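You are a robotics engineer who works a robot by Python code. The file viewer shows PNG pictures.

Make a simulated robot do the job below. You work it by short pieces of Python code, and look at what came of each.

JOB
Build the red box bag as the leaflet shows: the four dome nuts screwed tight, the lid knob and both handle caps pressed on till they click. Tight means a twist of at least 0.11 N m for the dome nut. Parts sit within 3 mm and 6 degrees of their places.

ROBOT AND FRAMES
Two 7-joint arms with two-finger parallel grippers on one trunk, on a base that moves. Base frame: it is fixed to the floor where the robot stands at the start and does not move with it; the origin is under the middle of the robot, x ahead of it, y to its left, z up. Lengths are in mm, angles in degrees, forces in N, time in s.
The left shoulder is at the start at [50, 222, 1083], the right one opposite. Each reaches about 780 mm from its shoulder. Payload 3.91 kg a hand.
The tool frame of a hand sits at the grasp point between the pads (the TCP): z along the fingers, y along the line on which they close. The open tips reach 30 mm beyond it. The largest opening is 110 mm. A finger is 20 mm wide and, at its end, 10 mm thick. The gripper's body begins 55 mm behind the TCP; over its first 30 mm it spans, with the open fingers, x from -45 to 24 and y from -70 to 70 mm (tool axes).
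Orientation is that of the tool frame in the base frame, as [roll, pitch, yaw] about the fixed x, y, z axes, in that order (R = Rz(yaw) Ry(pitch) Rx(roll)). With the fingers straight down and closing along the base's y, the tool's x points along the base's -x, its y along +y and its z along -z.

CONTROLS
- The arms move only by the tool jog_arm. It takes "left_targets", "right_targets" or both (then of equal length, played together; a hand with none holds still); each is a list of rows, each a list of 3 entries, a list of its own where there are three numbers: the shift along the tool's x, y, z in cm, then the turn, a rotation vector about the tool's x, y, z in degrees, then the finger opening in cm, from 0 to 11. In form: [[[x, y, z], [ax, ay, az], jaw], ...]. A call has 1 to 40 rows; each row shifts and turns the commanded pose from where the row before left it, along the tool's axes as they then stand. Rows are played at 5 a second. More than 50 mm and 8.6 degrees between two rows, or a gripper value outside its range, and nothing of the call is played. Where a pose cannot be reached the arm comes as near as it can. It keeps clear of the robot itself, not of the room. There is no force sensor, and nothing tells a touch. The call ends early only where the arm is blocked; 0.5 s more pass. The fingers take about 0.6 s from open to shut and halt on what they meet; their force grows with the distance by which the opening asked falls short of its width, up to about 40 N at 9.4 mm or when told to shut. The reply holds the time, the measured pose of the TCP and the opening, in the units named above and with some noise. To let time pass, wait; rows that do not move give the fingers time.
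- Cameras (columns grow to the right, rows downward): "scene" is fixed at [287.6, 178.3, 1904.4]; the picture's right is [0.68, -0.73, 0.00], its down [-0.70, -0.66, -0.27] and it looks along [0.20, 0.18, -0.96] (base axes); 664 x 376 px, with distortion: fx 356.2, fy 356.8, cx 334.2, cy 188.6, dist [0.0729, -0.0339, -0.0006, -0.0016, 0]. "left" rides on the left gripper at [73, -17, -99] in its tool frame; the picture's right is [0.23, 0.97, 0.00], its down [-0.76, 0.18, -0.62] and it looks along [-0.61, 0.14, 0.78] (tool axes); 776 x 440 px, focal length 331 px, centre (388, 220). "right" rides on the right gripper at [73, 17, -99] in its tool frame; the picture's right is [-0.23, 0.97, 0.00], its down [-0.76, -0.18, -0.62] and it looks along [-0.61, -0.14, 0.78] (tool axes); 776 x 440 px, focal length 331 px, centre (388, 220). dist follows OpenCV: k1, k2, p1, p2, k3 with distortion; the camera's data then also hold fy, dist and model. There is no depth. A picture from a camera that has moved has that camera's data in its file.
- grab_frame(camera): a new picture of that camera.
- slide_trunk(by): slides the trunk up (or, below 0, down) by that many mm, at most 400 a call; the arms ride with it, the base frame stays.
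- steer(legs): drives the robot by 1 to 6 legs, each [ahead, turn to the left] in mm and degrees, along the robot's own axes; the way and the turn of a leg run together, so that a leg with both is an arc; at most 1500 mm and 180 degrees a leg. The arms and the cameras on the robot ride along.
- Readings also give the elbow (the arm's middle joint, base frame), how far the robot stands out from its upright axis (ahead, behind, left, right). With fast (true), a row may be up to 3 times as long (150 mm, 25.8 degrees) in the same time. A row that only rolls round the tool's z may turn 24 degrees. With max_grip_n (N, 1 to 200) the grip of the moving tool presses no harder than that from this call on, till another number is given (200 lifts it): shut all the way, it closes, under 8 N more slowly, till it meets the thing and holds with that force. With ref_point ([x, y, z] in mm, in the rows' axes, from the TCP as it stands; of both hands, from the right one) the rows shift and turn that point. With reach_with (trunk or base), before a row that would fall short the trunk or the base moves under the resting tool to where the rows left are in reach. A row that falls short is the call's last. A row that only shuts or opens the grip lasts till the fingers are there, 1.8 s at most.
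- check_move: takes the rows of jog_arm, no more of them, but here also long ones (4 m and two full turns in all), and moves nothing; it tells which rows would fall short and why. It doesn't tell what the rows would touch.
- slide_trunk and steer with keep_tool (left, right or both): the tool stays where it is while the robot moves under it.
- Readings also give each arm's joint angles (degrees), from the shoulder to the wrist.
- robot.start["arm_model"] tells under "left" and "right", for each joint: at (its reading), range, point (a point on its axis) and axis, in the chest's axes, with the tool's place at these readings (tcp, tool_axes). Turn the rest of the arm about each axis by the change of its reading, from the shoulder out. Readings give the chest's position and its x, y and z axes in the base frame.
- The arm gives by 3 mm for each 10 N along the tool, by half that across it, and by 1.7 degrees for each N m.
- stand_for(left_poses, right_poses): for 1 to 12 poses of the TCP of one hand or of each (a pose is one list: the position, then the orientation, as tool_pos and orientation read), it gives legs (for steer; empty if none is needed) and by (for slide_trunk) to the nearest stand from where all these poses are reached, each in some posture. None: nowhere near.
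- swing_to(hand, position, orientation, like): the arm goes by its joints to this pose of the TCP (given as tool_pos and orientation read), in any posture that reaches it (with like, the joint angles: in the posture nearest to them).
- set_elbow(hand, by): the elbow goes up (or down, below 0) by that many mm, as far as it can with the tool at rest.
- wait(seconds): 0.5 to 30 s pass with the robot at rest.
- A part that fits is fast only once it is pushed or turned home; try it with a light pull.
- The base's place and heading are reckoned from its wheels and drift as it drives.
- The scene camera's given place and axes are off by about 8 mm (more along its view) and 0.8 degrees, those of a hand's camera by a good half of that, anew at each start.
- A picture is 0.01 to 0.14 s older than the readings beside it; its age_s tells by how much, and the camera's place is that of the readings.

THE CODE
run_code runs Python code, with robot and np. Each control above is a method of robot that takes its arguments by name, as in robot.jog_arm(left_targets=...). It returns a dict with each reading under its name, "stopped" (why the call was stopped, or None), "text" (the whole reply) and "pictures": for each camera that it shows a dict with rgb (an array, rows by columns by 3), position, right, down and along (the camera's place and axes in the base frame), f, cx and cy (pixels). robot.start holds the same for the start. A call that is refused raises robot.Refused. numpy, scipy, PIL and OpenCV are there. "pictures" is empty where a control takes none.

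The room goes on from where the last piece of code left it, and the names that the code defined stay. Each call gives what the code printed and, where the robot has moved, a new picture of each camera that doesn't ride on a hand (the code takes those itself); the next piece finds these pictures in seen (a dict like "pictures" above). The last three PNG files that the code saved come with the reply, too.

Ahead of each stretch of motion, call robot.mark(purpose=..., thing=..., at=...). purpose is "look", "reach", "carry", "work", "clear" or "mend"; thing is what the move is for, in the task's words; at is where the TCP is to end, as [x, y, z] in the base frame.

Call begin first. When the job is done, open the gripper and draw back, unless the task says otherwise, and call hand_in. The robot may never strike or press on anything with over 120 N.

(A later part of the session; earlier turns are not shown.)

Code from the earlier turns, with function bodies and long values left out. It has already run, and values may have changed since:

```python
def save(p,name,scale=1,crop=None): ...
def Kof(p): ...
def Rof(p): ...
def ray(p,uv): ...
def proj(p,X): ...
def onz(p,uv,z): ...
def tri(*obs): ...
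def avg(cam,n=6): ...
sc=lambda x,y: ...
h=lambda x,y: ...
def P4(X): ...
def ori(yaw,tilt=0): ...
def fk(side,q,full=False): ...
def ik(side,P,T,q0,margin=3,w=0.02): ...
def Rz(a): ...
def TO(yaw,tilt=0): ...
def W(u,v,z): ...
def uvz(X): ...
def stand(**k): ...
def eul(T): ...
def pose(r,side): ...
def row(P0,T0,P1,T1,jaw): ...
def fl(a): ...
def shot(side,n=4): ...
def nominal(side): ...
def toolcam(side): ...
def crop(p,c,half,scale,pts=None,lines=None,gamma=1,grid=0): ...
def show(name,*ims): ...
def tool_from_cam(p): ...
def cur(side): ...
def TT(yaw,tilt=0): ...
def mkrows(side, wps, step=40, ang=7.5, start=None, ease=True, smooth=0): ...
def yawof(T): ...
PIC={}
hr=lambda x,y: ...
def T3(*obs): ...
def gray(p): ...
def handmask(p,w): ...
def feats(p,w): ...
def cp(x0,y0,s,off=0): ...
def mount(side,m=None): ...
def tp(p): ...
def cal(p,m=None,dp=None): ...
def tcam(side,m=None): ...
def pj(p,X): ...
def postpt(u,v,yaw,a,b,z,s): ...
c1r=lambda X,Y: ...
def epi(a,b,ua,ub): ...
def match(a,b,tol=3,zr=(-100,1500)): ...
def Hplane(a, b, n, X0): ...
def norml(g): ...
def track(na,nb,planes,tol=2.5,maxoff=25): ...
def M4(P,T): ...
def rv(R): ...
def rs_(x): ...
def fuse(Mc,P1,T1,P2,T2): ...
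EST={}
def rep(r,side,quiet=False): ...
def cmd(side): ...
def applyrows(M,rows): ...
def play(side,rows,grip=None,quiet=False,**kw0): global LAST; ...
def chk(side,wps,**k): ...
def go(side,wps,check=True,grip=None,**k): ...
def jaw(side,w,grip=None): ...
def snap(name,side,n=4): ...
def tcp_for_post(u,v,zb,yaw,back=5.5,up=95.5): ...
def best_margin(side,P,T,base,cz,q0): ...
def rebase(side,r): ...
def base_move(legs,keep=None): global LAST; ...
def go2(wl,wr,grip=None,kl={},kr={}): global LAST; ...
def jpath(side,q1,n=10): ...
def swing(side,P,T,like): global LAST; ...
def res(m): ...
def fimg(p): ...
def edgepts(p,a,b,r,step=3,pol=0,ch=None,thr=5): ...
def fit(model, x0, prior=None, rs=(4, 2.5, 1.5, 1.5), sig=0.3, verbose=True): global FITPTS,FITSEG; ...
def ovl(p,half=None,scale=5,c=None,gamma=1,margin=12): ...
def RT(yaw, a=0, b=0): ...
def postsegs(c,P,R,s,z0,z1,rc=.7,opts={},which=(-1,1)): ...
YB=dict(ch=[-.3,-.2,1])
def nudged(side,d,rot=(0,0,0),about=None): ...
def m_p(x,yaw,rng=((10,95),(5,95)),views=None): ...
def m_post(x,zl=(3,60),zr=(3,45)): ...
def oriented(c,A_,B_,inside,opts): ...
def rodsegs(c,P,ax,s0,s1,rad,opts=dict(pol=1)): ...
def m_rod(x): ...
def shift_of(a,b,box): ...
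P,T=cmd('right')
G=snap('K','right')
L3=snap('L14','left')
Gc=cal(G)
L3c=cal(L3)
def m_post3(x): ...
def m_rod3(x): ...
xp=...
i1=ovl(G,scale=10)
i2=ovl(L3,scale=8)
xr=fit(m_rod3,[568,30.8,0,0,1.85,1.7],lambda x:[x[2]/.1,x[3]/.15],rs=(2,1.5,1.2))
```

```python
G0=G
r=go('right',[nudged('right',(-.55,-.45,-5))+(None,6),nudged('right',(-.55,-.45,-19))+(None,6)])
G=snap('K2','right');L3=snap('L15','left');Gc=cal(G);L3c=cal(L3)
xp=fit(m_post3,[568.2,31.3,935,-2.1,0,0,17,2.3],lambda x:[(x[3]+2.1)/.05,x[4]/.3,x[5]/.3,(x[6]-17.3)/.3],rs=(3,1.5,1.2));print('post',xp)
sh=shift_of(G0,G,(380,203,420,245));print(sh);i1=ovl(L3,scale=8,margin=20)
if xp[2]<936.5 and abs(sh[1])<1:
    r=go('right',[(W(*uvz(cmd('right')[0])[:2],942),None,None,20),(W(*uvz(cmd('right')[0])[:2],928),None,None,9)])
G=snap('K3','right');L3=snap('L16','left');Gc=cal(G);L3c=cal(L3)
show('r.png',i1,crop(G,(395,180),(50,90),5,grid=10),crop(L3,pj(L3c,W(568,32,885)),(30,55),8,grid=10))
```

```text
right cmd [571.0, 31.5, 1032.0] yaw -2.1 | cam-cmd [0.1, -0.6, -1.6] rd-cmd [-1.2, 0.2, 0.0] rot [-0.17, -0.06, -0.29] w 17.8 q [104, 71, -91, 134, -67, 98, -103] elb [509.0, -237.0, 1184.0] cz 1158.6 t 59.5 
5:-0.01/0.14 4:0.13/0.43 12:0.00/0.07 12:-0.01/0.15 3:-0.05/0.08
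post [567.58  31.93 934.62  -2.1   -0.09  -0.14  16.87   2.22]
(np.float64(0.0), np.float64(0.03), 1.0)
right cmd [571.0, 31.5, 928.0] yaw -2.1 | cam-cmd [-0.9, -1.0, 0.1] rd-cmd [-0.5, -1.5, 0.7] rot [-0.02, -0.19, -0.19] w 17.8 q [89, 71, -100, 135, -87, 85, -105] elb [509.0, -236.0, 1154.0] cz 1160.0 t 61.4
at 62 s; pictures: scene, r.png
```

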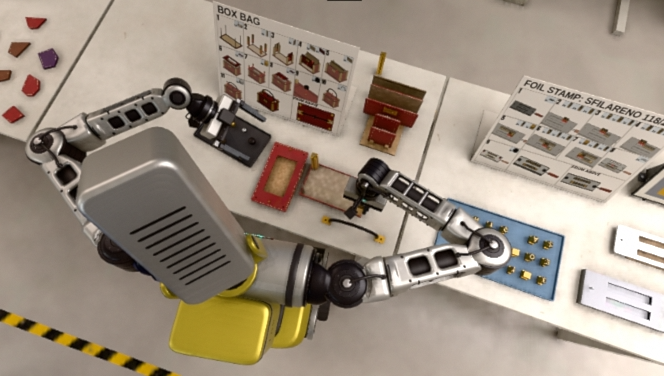

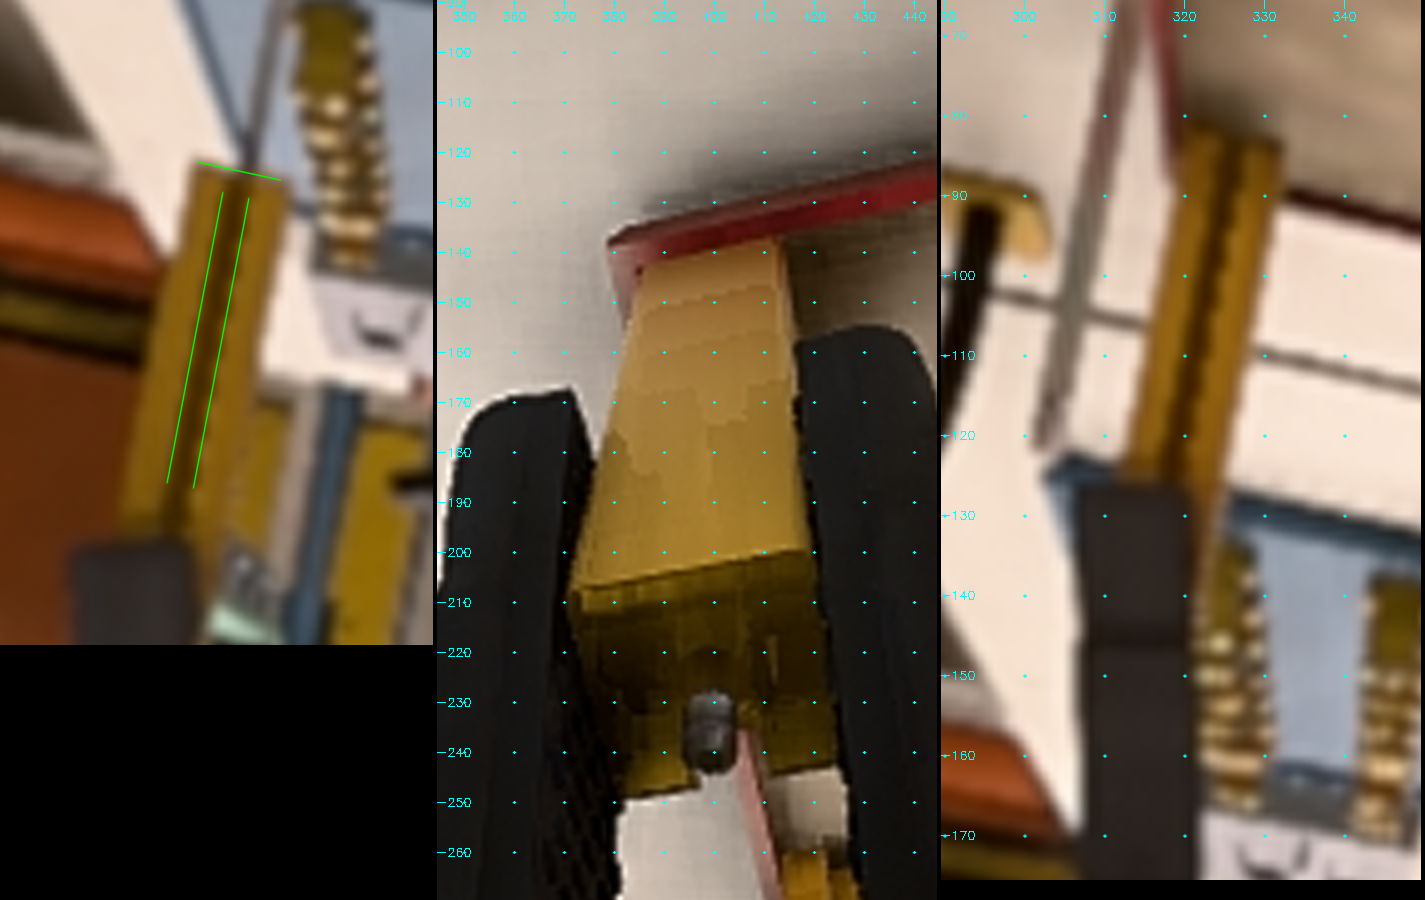

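```python
S=avg('scene',8)
show('s.png',crop(S,(370,195),(50,40),10,gamma=.7))
show('r.png',np.rot90(crop(PIC['L13'],(380,220),(70,70),5,gamma=.5),2),np.rot90(crop(PIC['L7'],(380,190),(90,90),4,gamma=.5),2))
show('r2.png',np.rot90(crop(PIC['K3'],(388,220),(388,220),1.6,gamma=.6),2))
```

```text
at 62 s; pictures: s.png, r.png, r2.png
```

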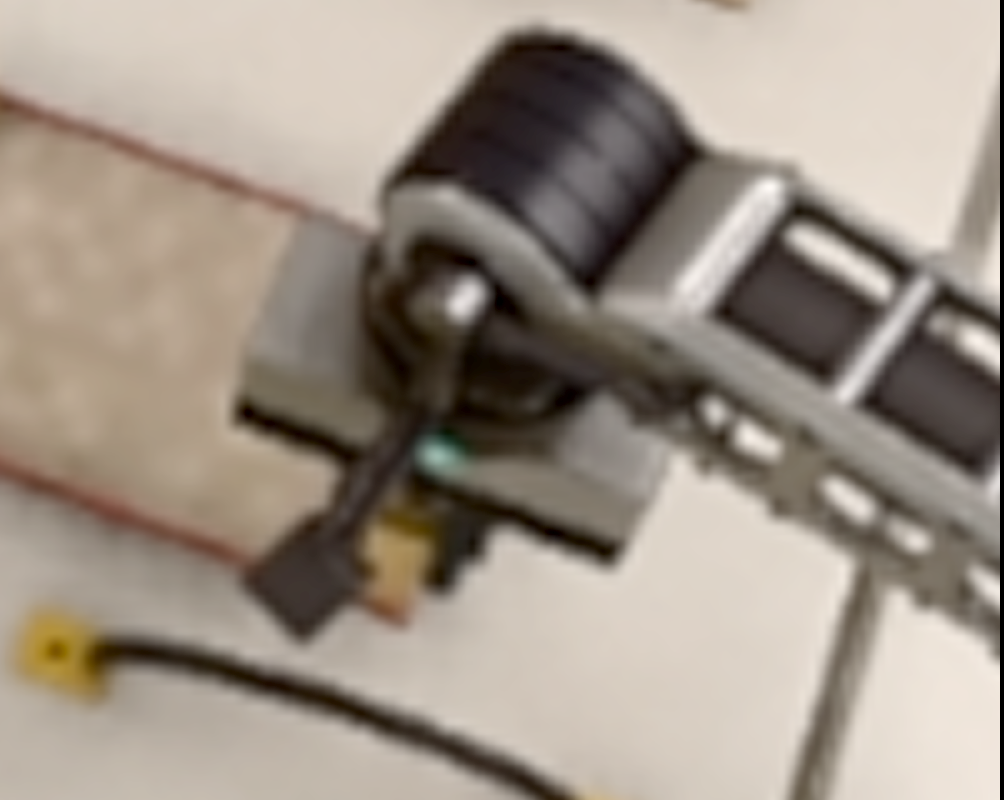

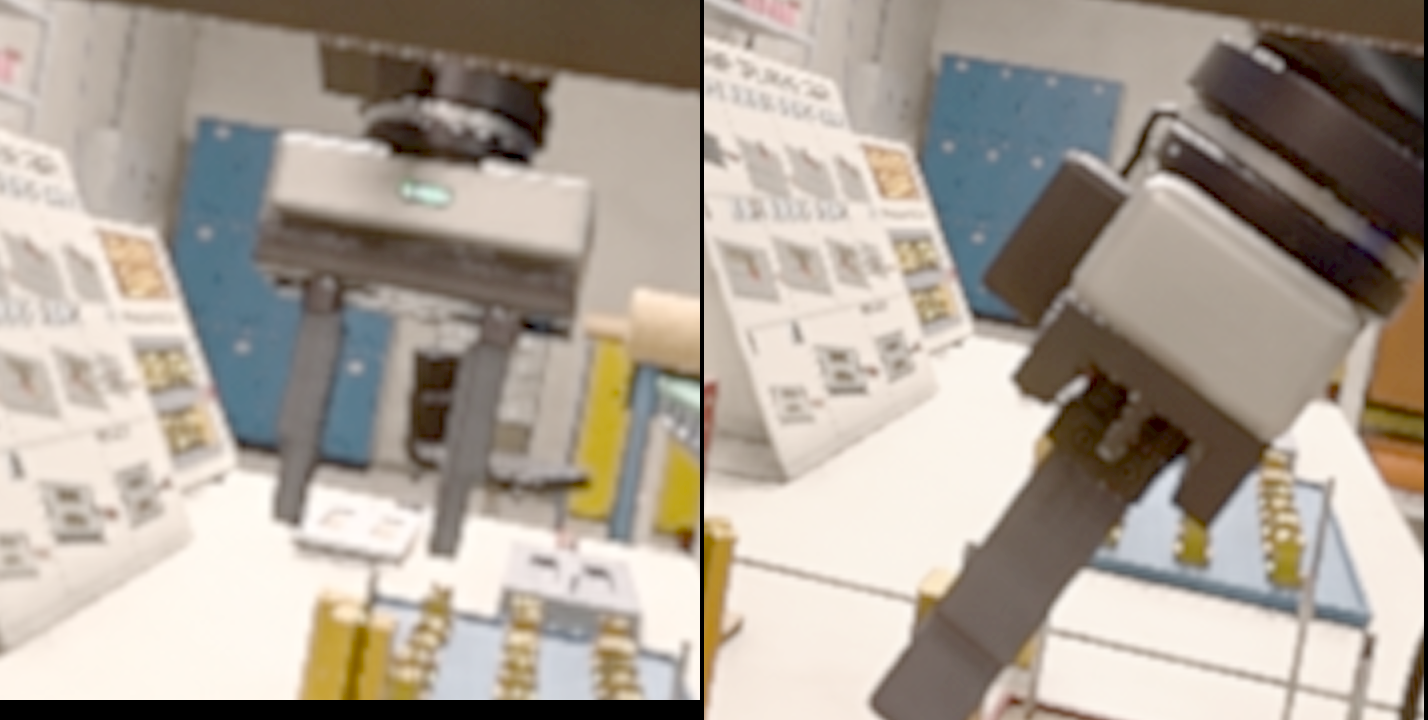

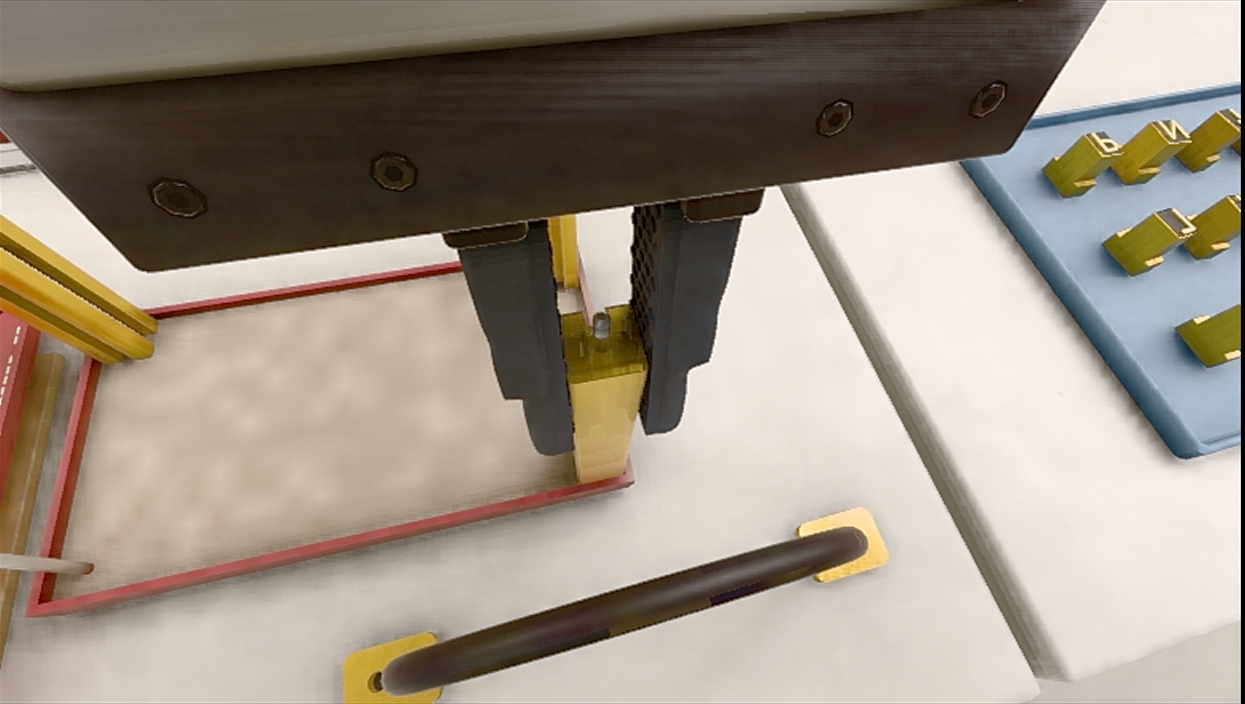

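```python
robot.mark(purpose='clear',thing='third corner post',at=fl(W(600,25,1020)))
play('right',[[[0,0,0],[0,0,0],4.2]],quiet=True)
P,T=cmd('right')
r=go('right',[(P+W(0,0,58),None,42,30),(W(620,0,1030),TT(-12,0),44)])
robot.mark(purpose='reach',thing='last corner post',at=fl(W(1057,117,917)))
r=base_move([[0,21]],'left')
print(chk('right',[(W(900,90,1040),TT(7,20)),(W(1052,112,975),TT(7,27)),(W(1057,117,917),None)])[1])
L3=snap('L17','left');show('r.png',np.rot90(PIC['L16']['rgb'],2),np.rot90(L3['rgb'],2))
```

```text
right cmd [620.0, 0.0, 1030.0] yaw -12.0 | cam-cmd [0.8, -0.6, -0.0] rd-cmd [-0.1, 1.0, -0.5] rot [-0.24, 0.04, -0.38] w 43.6 q [101, 76, -88, 132, -80, 98, -102] elb [486.0, -251.0, 1179.0] cz 1160.0 t 63.9 
robot [267.02 227.98] 30.3 None
left cmd [633.2, 386.2, 1015.6] yaw -89.6 | cam-cmd [-0.5, 0.8, -0.5] rd-cmd [0.5, -0.8, 0.5] rot [0.0, 0.0, 0.0] w 110.1 q [82, 25, -83, 89, 126, -67, -64] elb [381.0, 676.0, 1123.0] cz 1160.4 t 67.7 
right cmd [678.4, 143.7, 1028.9] yaw 9.2 | cam-cmd [0.1, 0.2, -0.1] rd-cmd [-0.1, -0.2, 0.1] rot [-0.0, 0.0, 0.0] w 43.6 q [105, 76, -92, 132, -79, 97, -102] elb [641.0, -142.0, 1184.0] cz 1160.4 t 67.7 
every row is in reach
at 68 s; pictures: scene, r.png
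```

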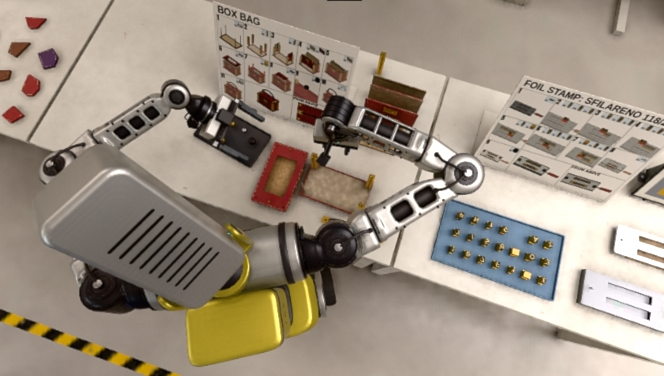

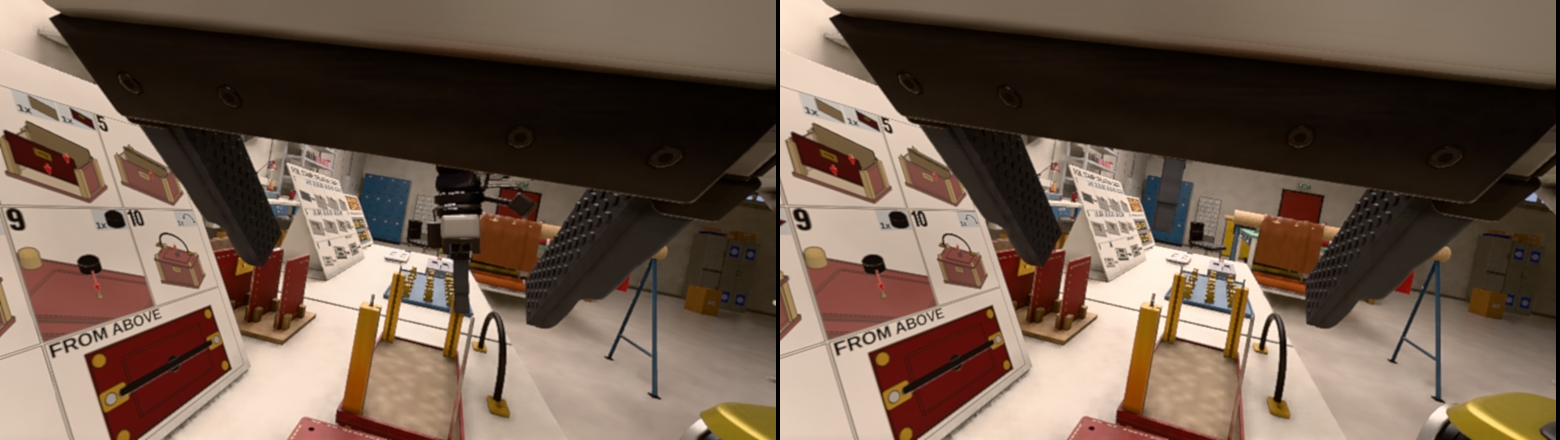

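```python
r=go('right',[(W(840,85,1050),TT(7,10),60)])
M1=snap('M1','right')
r=go('right',[(W(985,92,1010),TT(7,24),46),(W(1050,113,972),TT(7,27),44)],smooth=1)
G=snap('M2','right');Gc=cal(G)
save(np.rot90(M1['rgb'],2),'r2.png',2)
show('r.png',crop(G,(390,110),(50,60),7,grid=10),np.rot90(G['rgb'],2))
```

```text
right cmd [840.0, 85.0, 1050.0] yaw 7.0 | cam-cmd [1.3, -2.2, 0.2] rd-cmd [2.1, -3.4, -1.6] rot [0.01, -0.14, 0.16] w 59.8 q [102, 78, -90, 104, -92, 95, -131] elb [637.0, -146.0, 1177.0] cz 1160.4 t 69.6 
right cmd [1050.0, 113.0, 972.0] yaw 7.0 | cam-cmd [2.0, 1.1, -0.6] rd-cmd [1.6, 0.8, -0.2] rot [0.1, 0.29, 0.14] w 44.5 q [90, 51, -94, 51, -99, 62, -153] elb [709.0, -25.0, 1156.0] cz 1157.4 t 71.3
at 71 s; pictures: scene, r2.png, r.png
```

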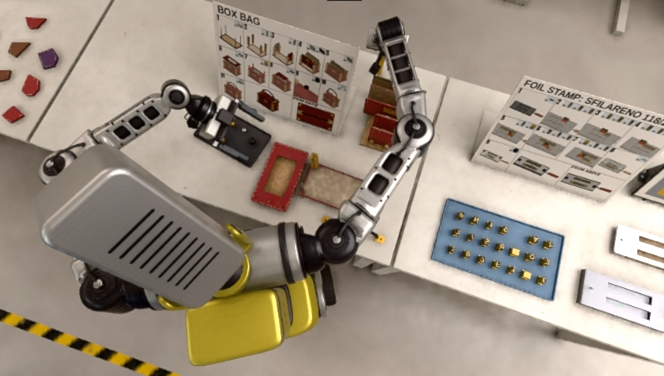

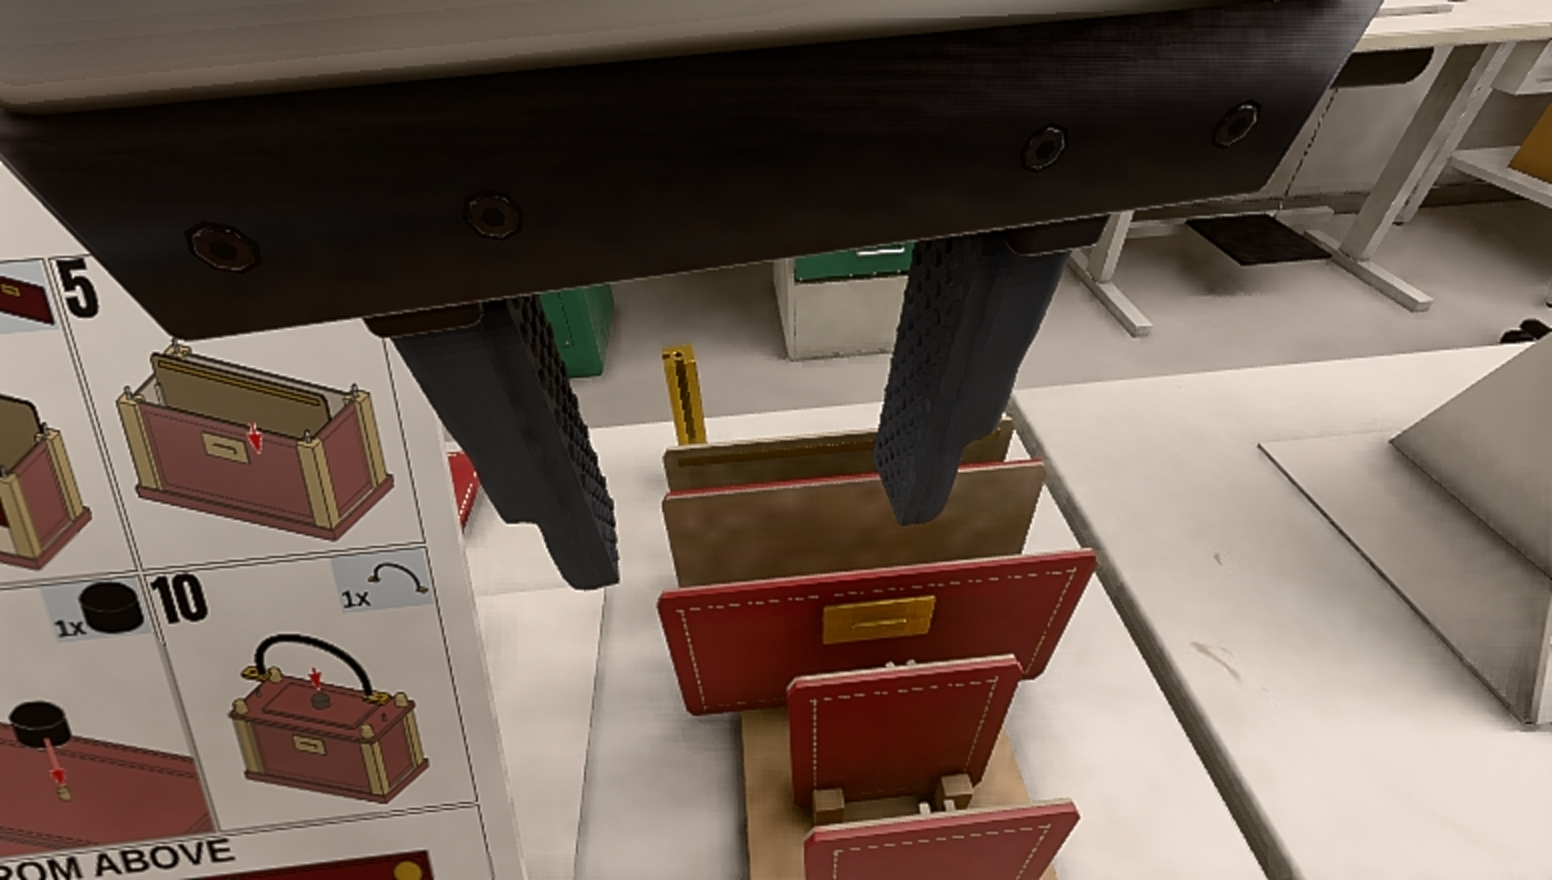

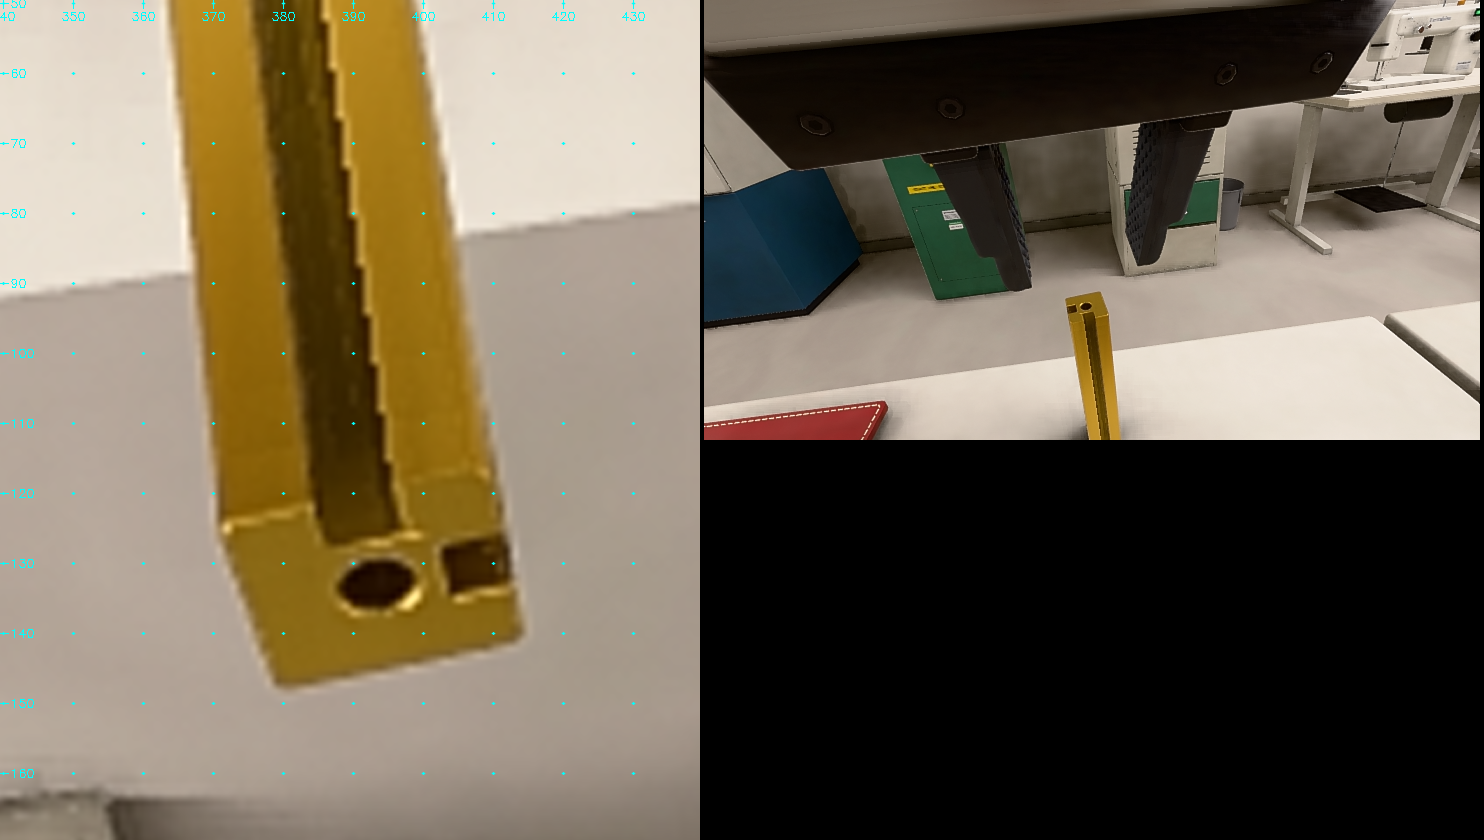

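```python
def quad(c,px,z):
    Q=uvz(onz(c,px,z));e=[Q[1]-Q[0],Q[2]-Q[3],Q[3]-Q[0],Q[2]-Q[1]]
    print(Q.mean(0),np.round([np.degrees(np.arctan2(a[1],a[0])) for a in e],1),np.round([np.linalg.norm(a) for a in e],2))
    return Q.mean(0),np.mean([(np.degrees(np.arctan2(a[1],a[0]))+k+180)%360-180 for a,k in zip(e,[-90,-90,0,0])])
c_=cp(340,50,7)
c,yw=quad(Gc,[c_(220,524),c_(492,464),c_(526,638),c_(280,690)],920.5)
off=uvz(cmd('right')[0]-EST['right'][0]);print(yw,off)
tgt=c[:2]+off[:2]-5.5*np.array([np.cos(np.radians(yw)),np.sin(np.radians(yw))])
r=go('right',[(W(*tgt,948),TT(yw,27),42,25),(W(*tgt,917),None,38,22)])
G=snap('M3','right');show('r.png',crop(G,(395,150),(90,110),4,grid=20),crop(PIC['D'],(395,150),(90,110),4,grid=20))
```

```text
[1060.5   116.13  920.5 ] [96.8 97.   6.6  6.6] [17.59 17.57 17.56 17.51]
6.745612404534938 [-0.87 -0.47  0.18]
right cmd [1054.2, 115.0, 917.0] yaw 6.7 | cam-cmd [1.7, -1.2, 0.1] rd-cmd [1.3, -0.7, -0.4] rot [0.07, 0.15, -0.21] w 38.6 q [83, 49, -94, 47, -99, 56, -153] elb [711.0, -15.0, 1133.0] cz 1157.4 t 72.6
at 73 s; pictures: scene, r.png
```

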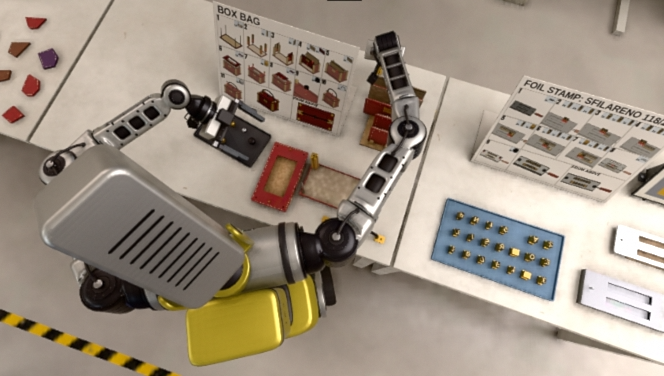

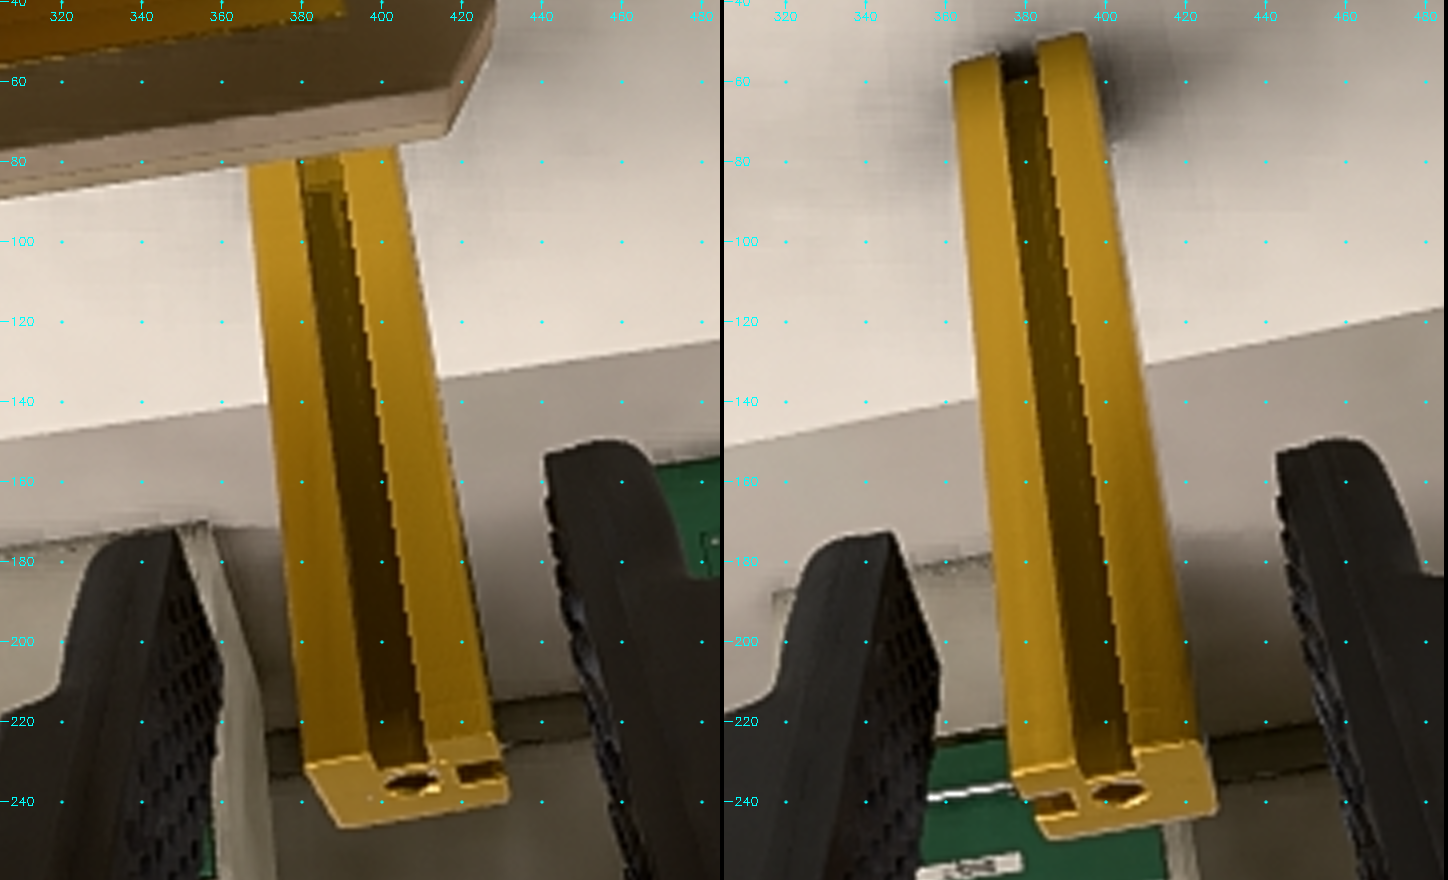

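```python
play('right',[[[0,.16,0],[0,0,0],3.0],[[0,0,0],[0,0,0],0]])
robot.mark(purpose='carry',thing='last corner post onto the near left rod',at=fl(W(579,212,928)))
P,T=cmd('right')
wps=[(P+W(-2,0,48),None),(W(1030,102,1052),TT(3,27)),(W(880,70,1072),TT(-25,20)),(W(740,120,1072),TT(-100,12)),(W(579,212,1052),TT(-181.8,27))]
print(chk('right',wps+[(W(579,212,928),None)],smooth=1)[1])
r=go('right',wps,smooth=1)
G=snap('N','right');L3=snap('L18','left');Gc=cal(G);L3c=cal(L3)
show('r.png',crop(G,(385,65),(50,65),7,grid=10),crop(L3,pj(L3c,W(574,212,935)),(35,65),7,grid=10))
```

```text
right cmd [1054.0, 116.6, 917.0] yaw 6.7 | cam-cmd [0.6, -1.7, 0.3] rd-cmd [-0.8, -1.7, 0.7] rot [0.05, 0.12, -0.19] w 17.5 q [83, 48, -94, 48, -99, 56, -153] elb [711.0, -15.0, 1133.0] cz 1157.4 t 73.3 
every row is in reach
right cmd [579.0, 212.0, 1052.0] yaw 178.2 | cam-cmd [-1.2, -0.7, 0.1] rd-cmd [-2.2, -1.0, 0.2] rot [0.13, -0.11, -0.11] w 17.5 q [109, 61, -97, 129, -50, 87, 99] elb [685.0, -84.0, 1207.0] cz 1157.7 t 79.8
at 80 s; pictures: scene, r.png
```

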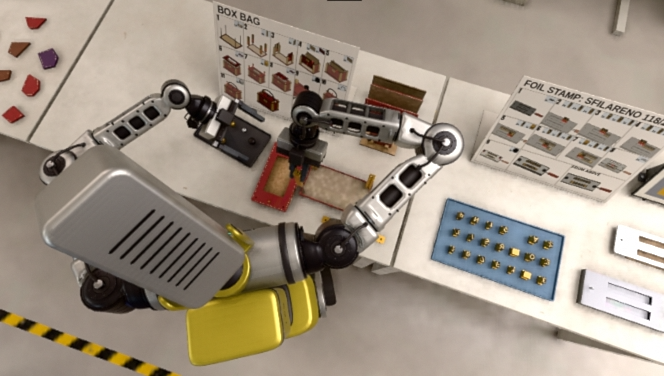

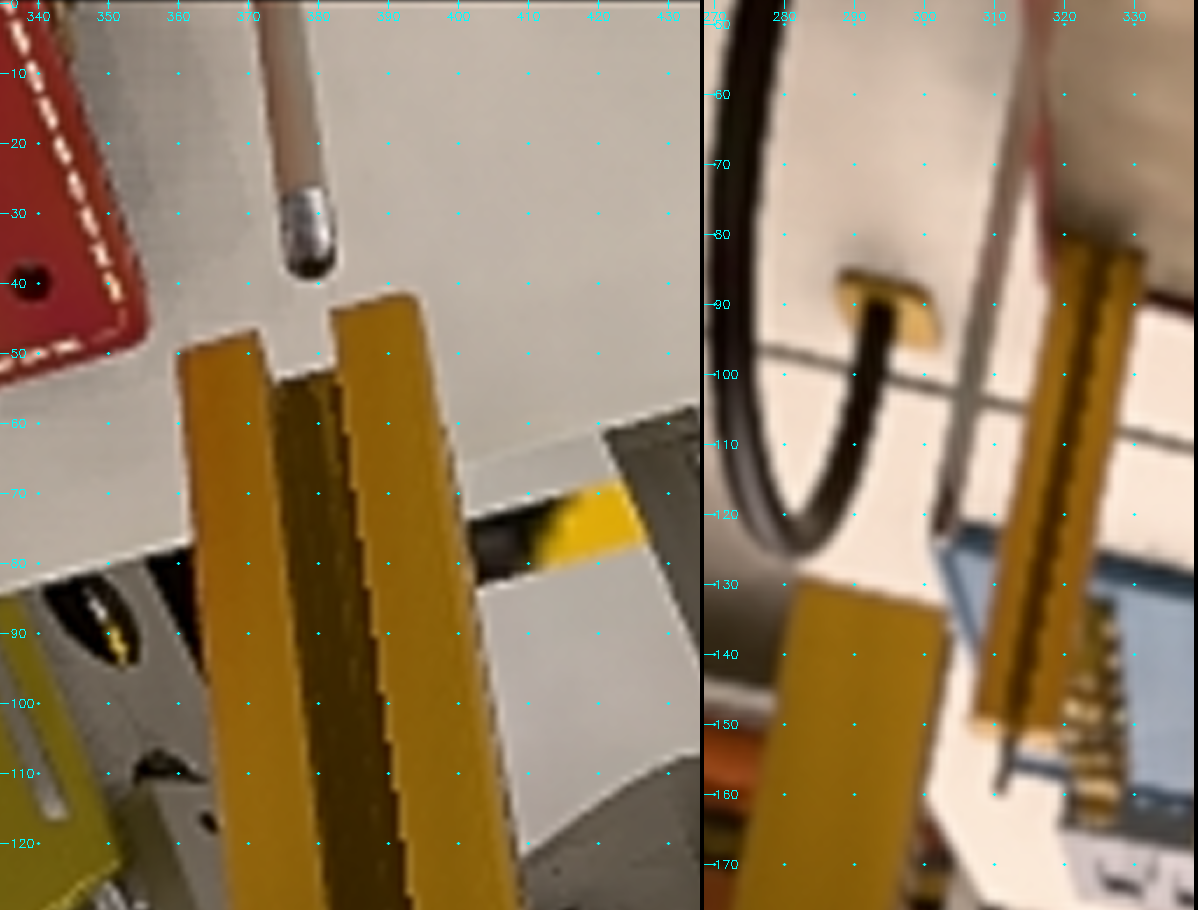

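```python
def m_post4(x):
    P=W(*x[:3]);R=RT(x[3],x[4],x[5]);s=x[6]
    o=postsegs(Gc,P,R,s,3,28,opts=YB)+rodsegs(Gc,P+R@[8.7,0,0],R[:,2],6,70,x[8],dict(pol=1,ch=[.6,.5,0]))+postsegs(L3c,P,R,x[7],3,60,opts=dict(ch=[.4,.7,-1]))
    o+=[(L3c,P+R@[-7,s/2,0],P+R@[7,s/2,0],YB)]
    return o
def m_rod4(x,top=-10):
    P=W(x[0],x[1],944);ax=RT(0,x[2],x[3])[:,2]
    return rodsegs(Gc,P,ax,-36,top,x[4])+rodsegs(L3c,P,ax,-55,-3,x[5])
X=uvz(tri((Gc,(379,36.5)),(L3c,(302.3,123)))[0]);print(X)
xp=fit(m_post4,[X[0]-6,X[1],954,-1.8,0,0,17.3,17.3,2.6],lambda x:[(x[3]+1.8)/.05,x[4]/.5,x[5]/.5],rs=(4,2,1.5));print('post',xp)
i1=ovl(G);i2=ovl(L3,scale=8)
xr=fit(m_rod4,[X[0],X[1],0,0,1.85,1.7],lambda x:[x[2]/.2,x[3]/.2],rs=(2,1.5,1.2));print('rod',xr)
show('r.png',i1,i2,ovl(G,scale=8),ovl(L3,scale=8))
```

```text
[574.81 210.66 943.88]
12:-0.02/0.71 11:0.03/0.08 36:0.01/0.19 36:0.00/0.23 22:-0.02/0.20 21:-0.01/0.14 5:0.03/0.04
post [567.92 212.64 955.9   -1.8    0.25  -0.14  18.06  16.02   2.59]
8:0.04/0.07 7:0.03/0.08 19:0.01/0.08 2:0.20/0.53
rod [575.17 210.9    0.     0.06   1.93   2.88]
at 80 s; pictures: r.png
```

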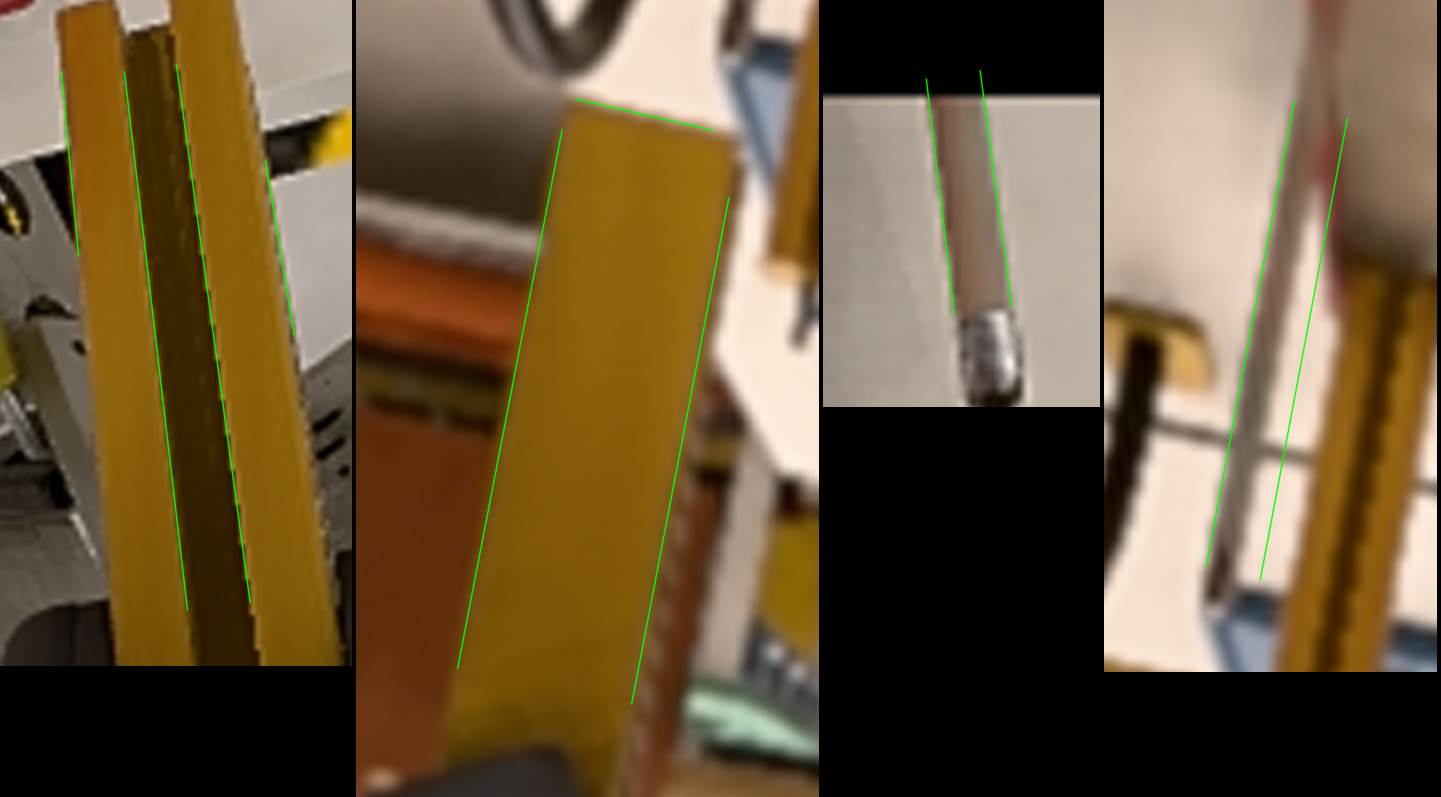

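```python
xr=fit(m_rod4,[574,210.8,0,0,1.85,1.7],lambda x:[x[2]/.2,x[3]/.2,(x[5]-1.7)/.1],rs=(1.5,1.2));print('rod',xr)
r=go('right',[nudged('right',(xr[0]-568.5,xr[1]-xp[1],-9))])
G=snap('N2','right');L3=snap('L19','left');Gc=cal(G);L3c=cal(L3)
xp=fit(m_post4,[574,210.8,947,-1.8,0,0,17.8,17,2.6],lambda x:[(x[3]+1.8)/.05,x[4]/.5,x[5]/.5],rs=(2,1.5));print('post',xp)
i1=ovl(G);i2=ovl(L3,scale=8)
xr=fit(lambda x:m_rod4(x,-12)[:2]+rodsegs(L3c,W(x[0],x[1],944),RT(0,x[2],x[3])[:,2],-50,-6,x[5]),xr,lambda x:[x[2]/.2,x[3]/.2,(x[5]-1.7)/.1],rs=(2,1.5,1.2));print('rod',xr)
show('r.png',i1,i2,ovl(G,scale=8),crop(L3,pj(L3c,W(574,211,947)),(22,30),12,grid=5))
```

```text
8:-0.03/0.12 8:-0.03/0.13 19:0.01/0.08 16:0.01/0.11
rod [573.99 211.05   0.04   0.04   1.93   1.7 ]
right cmd [584.5, 210.4, 1043.0] yaw 178.2 | cam-cmd [-1.4, -0.4, 0.4] rd-cmd [-3.0, 0.1, 1.0] rot [0.21, -0.2, 0.01] w 17.5 q [107, 62, -97, 128, -52, 87, 98] elb [683.0, -79.0, 1203.0] cz 1157.7 t 80.4 
12:-0.02/0.23 11:-0.06/0.39 36:0.01/0.16 6:0.01/0.05 22:-0.05/0.40 5:0.03/0.05 5:-0.01/0.12
post [574.4  211.3  947.15  -1.8    0.16  -0.97  17.92  17.57   2.64]
9:-0.01/0.13 9:0.02/0.15 16:0.01/0.08 15:0.01/0.10
rod [573.98 211.02   0.02   0.03   1.93   1.69]
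at 80 s; pictures: scene, r.png
```

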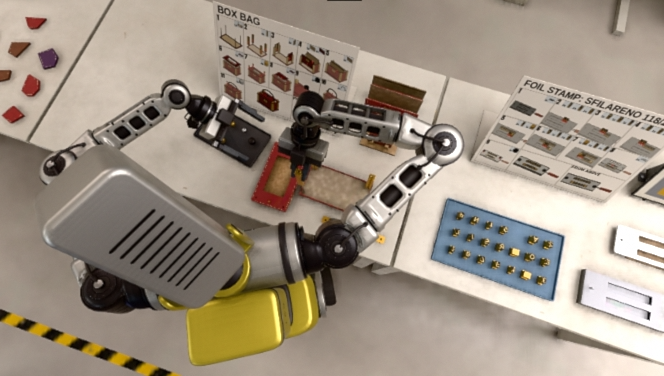

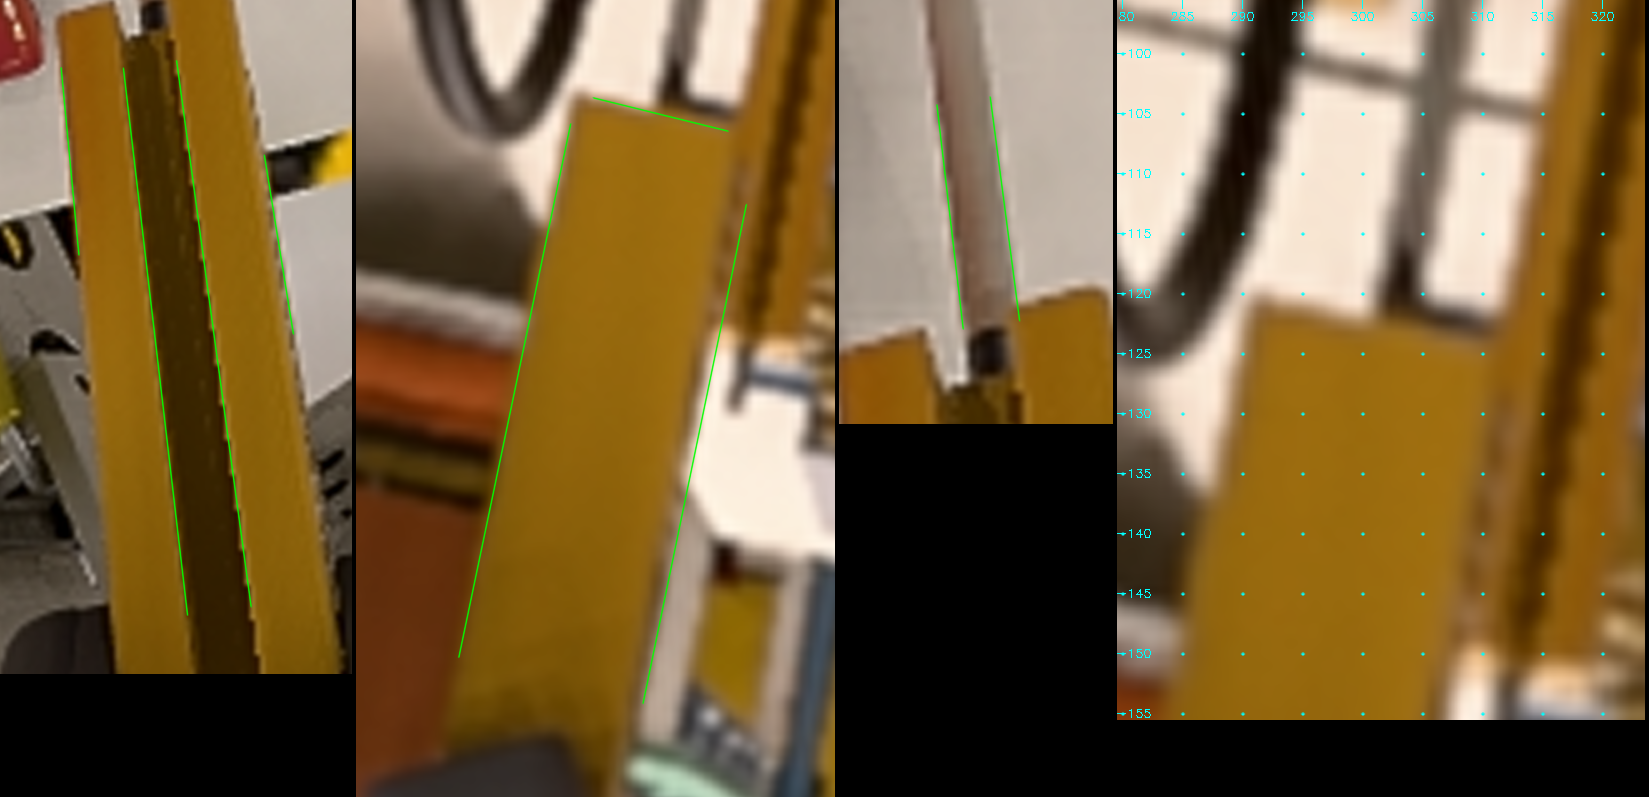

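```python
G0=G
r=go('right',[nudged('right',(-.3,-.3,-12),(0,.2,0),W(*xp[:3]))],step=6)
G=snap('N3','right');L3=snap('L20','left');Gc=cal(G);L3c=cal(L3)
xp=fit(m_post4,[574,211,935,-1.8,0,0,17.8,17,2.6],lambda x:[(x[3]+1.8)/.05,x[4]/.5,x[5]/.5],rs=(3,2,1.5));print('post',xp)
sh=shift_of(G0,G,(385,215,425,245));print(sh);i1=ovl(L3,scale=8,margin=20)
if xp[2]<937 and abs(sh[1])<1:
    r=go('right',[(W(*uvz(cmd('right')[0])[:2],942),None,None,20),(W(*uvz(cmd('right')[0])[:2],926.5),None,None,9)])
G=snap('N4','right');L3=snap('L21','left');Gc=cal(G);L3c=cal(L3)
show('r.png',i1,crop(G,(395,150),(50,125),3.5,grid=10),crop(L3,pj(L3c,W(574,211,885)),(40,70),6,grid=10))
```

```text
right cmd [584.5, 210.1, 1031.0] yaw 178.2 | cam-cmd [0.1, -0.7, 1.7] rd-cmd [-0.3, 0.2, 1.9] rot [0.16, -0.11, 0.01] w 17.5 q [106, 62, -98, 128, -54, 86, 97] elb [683.0, -82.0, 1199.0] cz 1157.7 t 81.8 
12:-0.04/0.16 11:-0.05/0.19 36:0.02/0.18 36:-0.04/0.24 22:-0.20/1.23 21:0.00/0.15 5:0.01/0.02
post [574.3  211.01 935.93  -1.79   0.23   0.06  18.    15.89   2.58]
(np.float64(0.02), np.float64(-0.03), 0.95)
right cmd [584.5, 210.1, 926.5] yaw 178.2 | cam-cmd [1.0, 0.2, 2.2] rd-cmd [-0.8, -0.1, 2.4] rot [0.11, -0.12, 0.06] w 17.5 q [92, 60, -107, 127, -71, 75, 93] elb [689.0, -73.0, 1165.0] cz 1162.6 t 83.6
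at 84 s; pictures: scene, r.png
```

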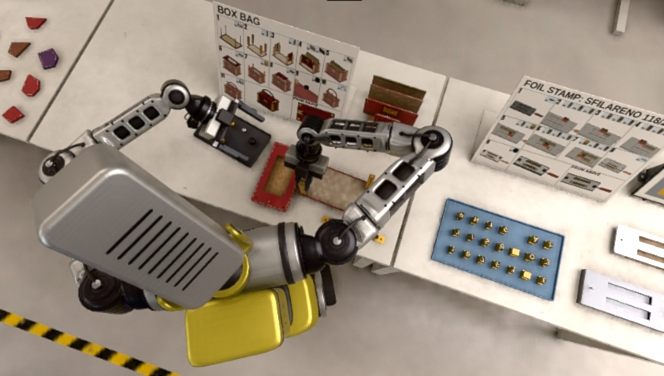

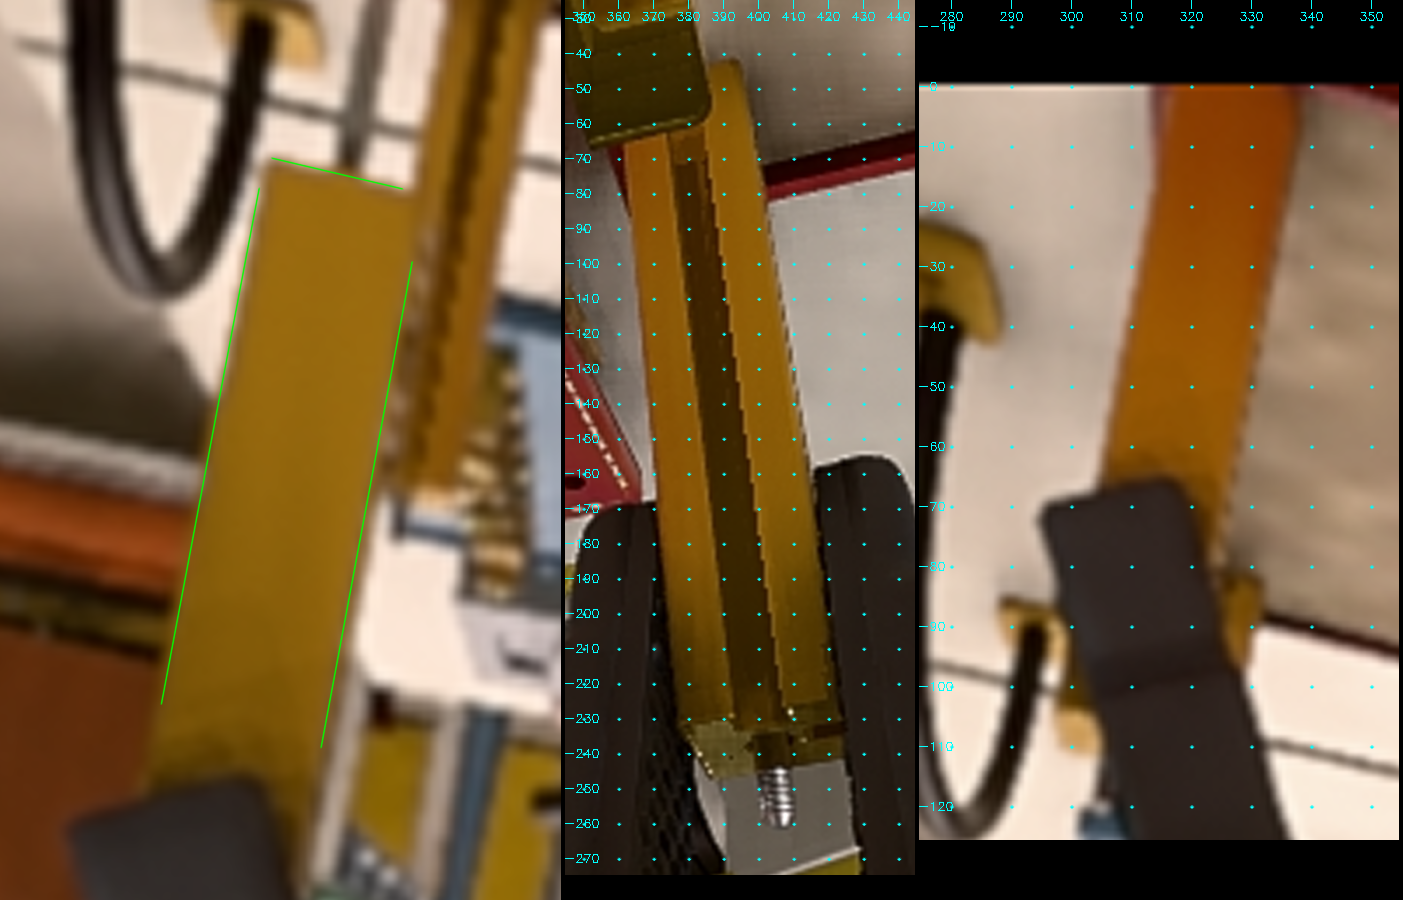

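```python
save(np.rot90(PIC['F']['rgb'],2),'r.png',5,(360,225,600,440))
show('r2.png',np.rot90(crop(PIC['M1'],hr(880,650),(120,120),4.5),2))
show('l.png',np.rot90(crop(PIC['L17'],hr(530,580),(55,55),9,gamma=.7),2))
m1=cal(PIC['M1']);a_=cal(PIC['A']);f_=cal(PIC['F']);g_=cal(PIC['G'])
h15=lambda x,y:(775-((x+.5)/1.5-.5),439-((y+.5)/1.5-.5))
T3((m1,hr(1076,801)),(a_,hr(1134,433)),(g_,h15(839,342)))
T3((m1,hr(1094,550)),(a_,hr(1168,329)),(g_,h15(821,289)))
T3((m1,hr(1042,461)),(a_,hr(1143,277)),(g_,h15(786,270)))
T3((m1,hr(660,593)),(a_,hr(899,322)))
T3((m1,hr(666,494)),(a_,hr(892,271)))
```

```text
[811.29   0.45 924.46] [1.6, 1.9, 1.3]
[897.61 -47.03 922.52] [0.5, 1.8, 1.7]
[948.38 -46.73 922.55] [0.9, 1.7, 1.1]
[898.54 121.57 923.05] [1.0, 0.6]
[954.04 121.25 919.09] [1.3, 0.9]
at 84 s; pictures: r.png, r2.png, l.png
```

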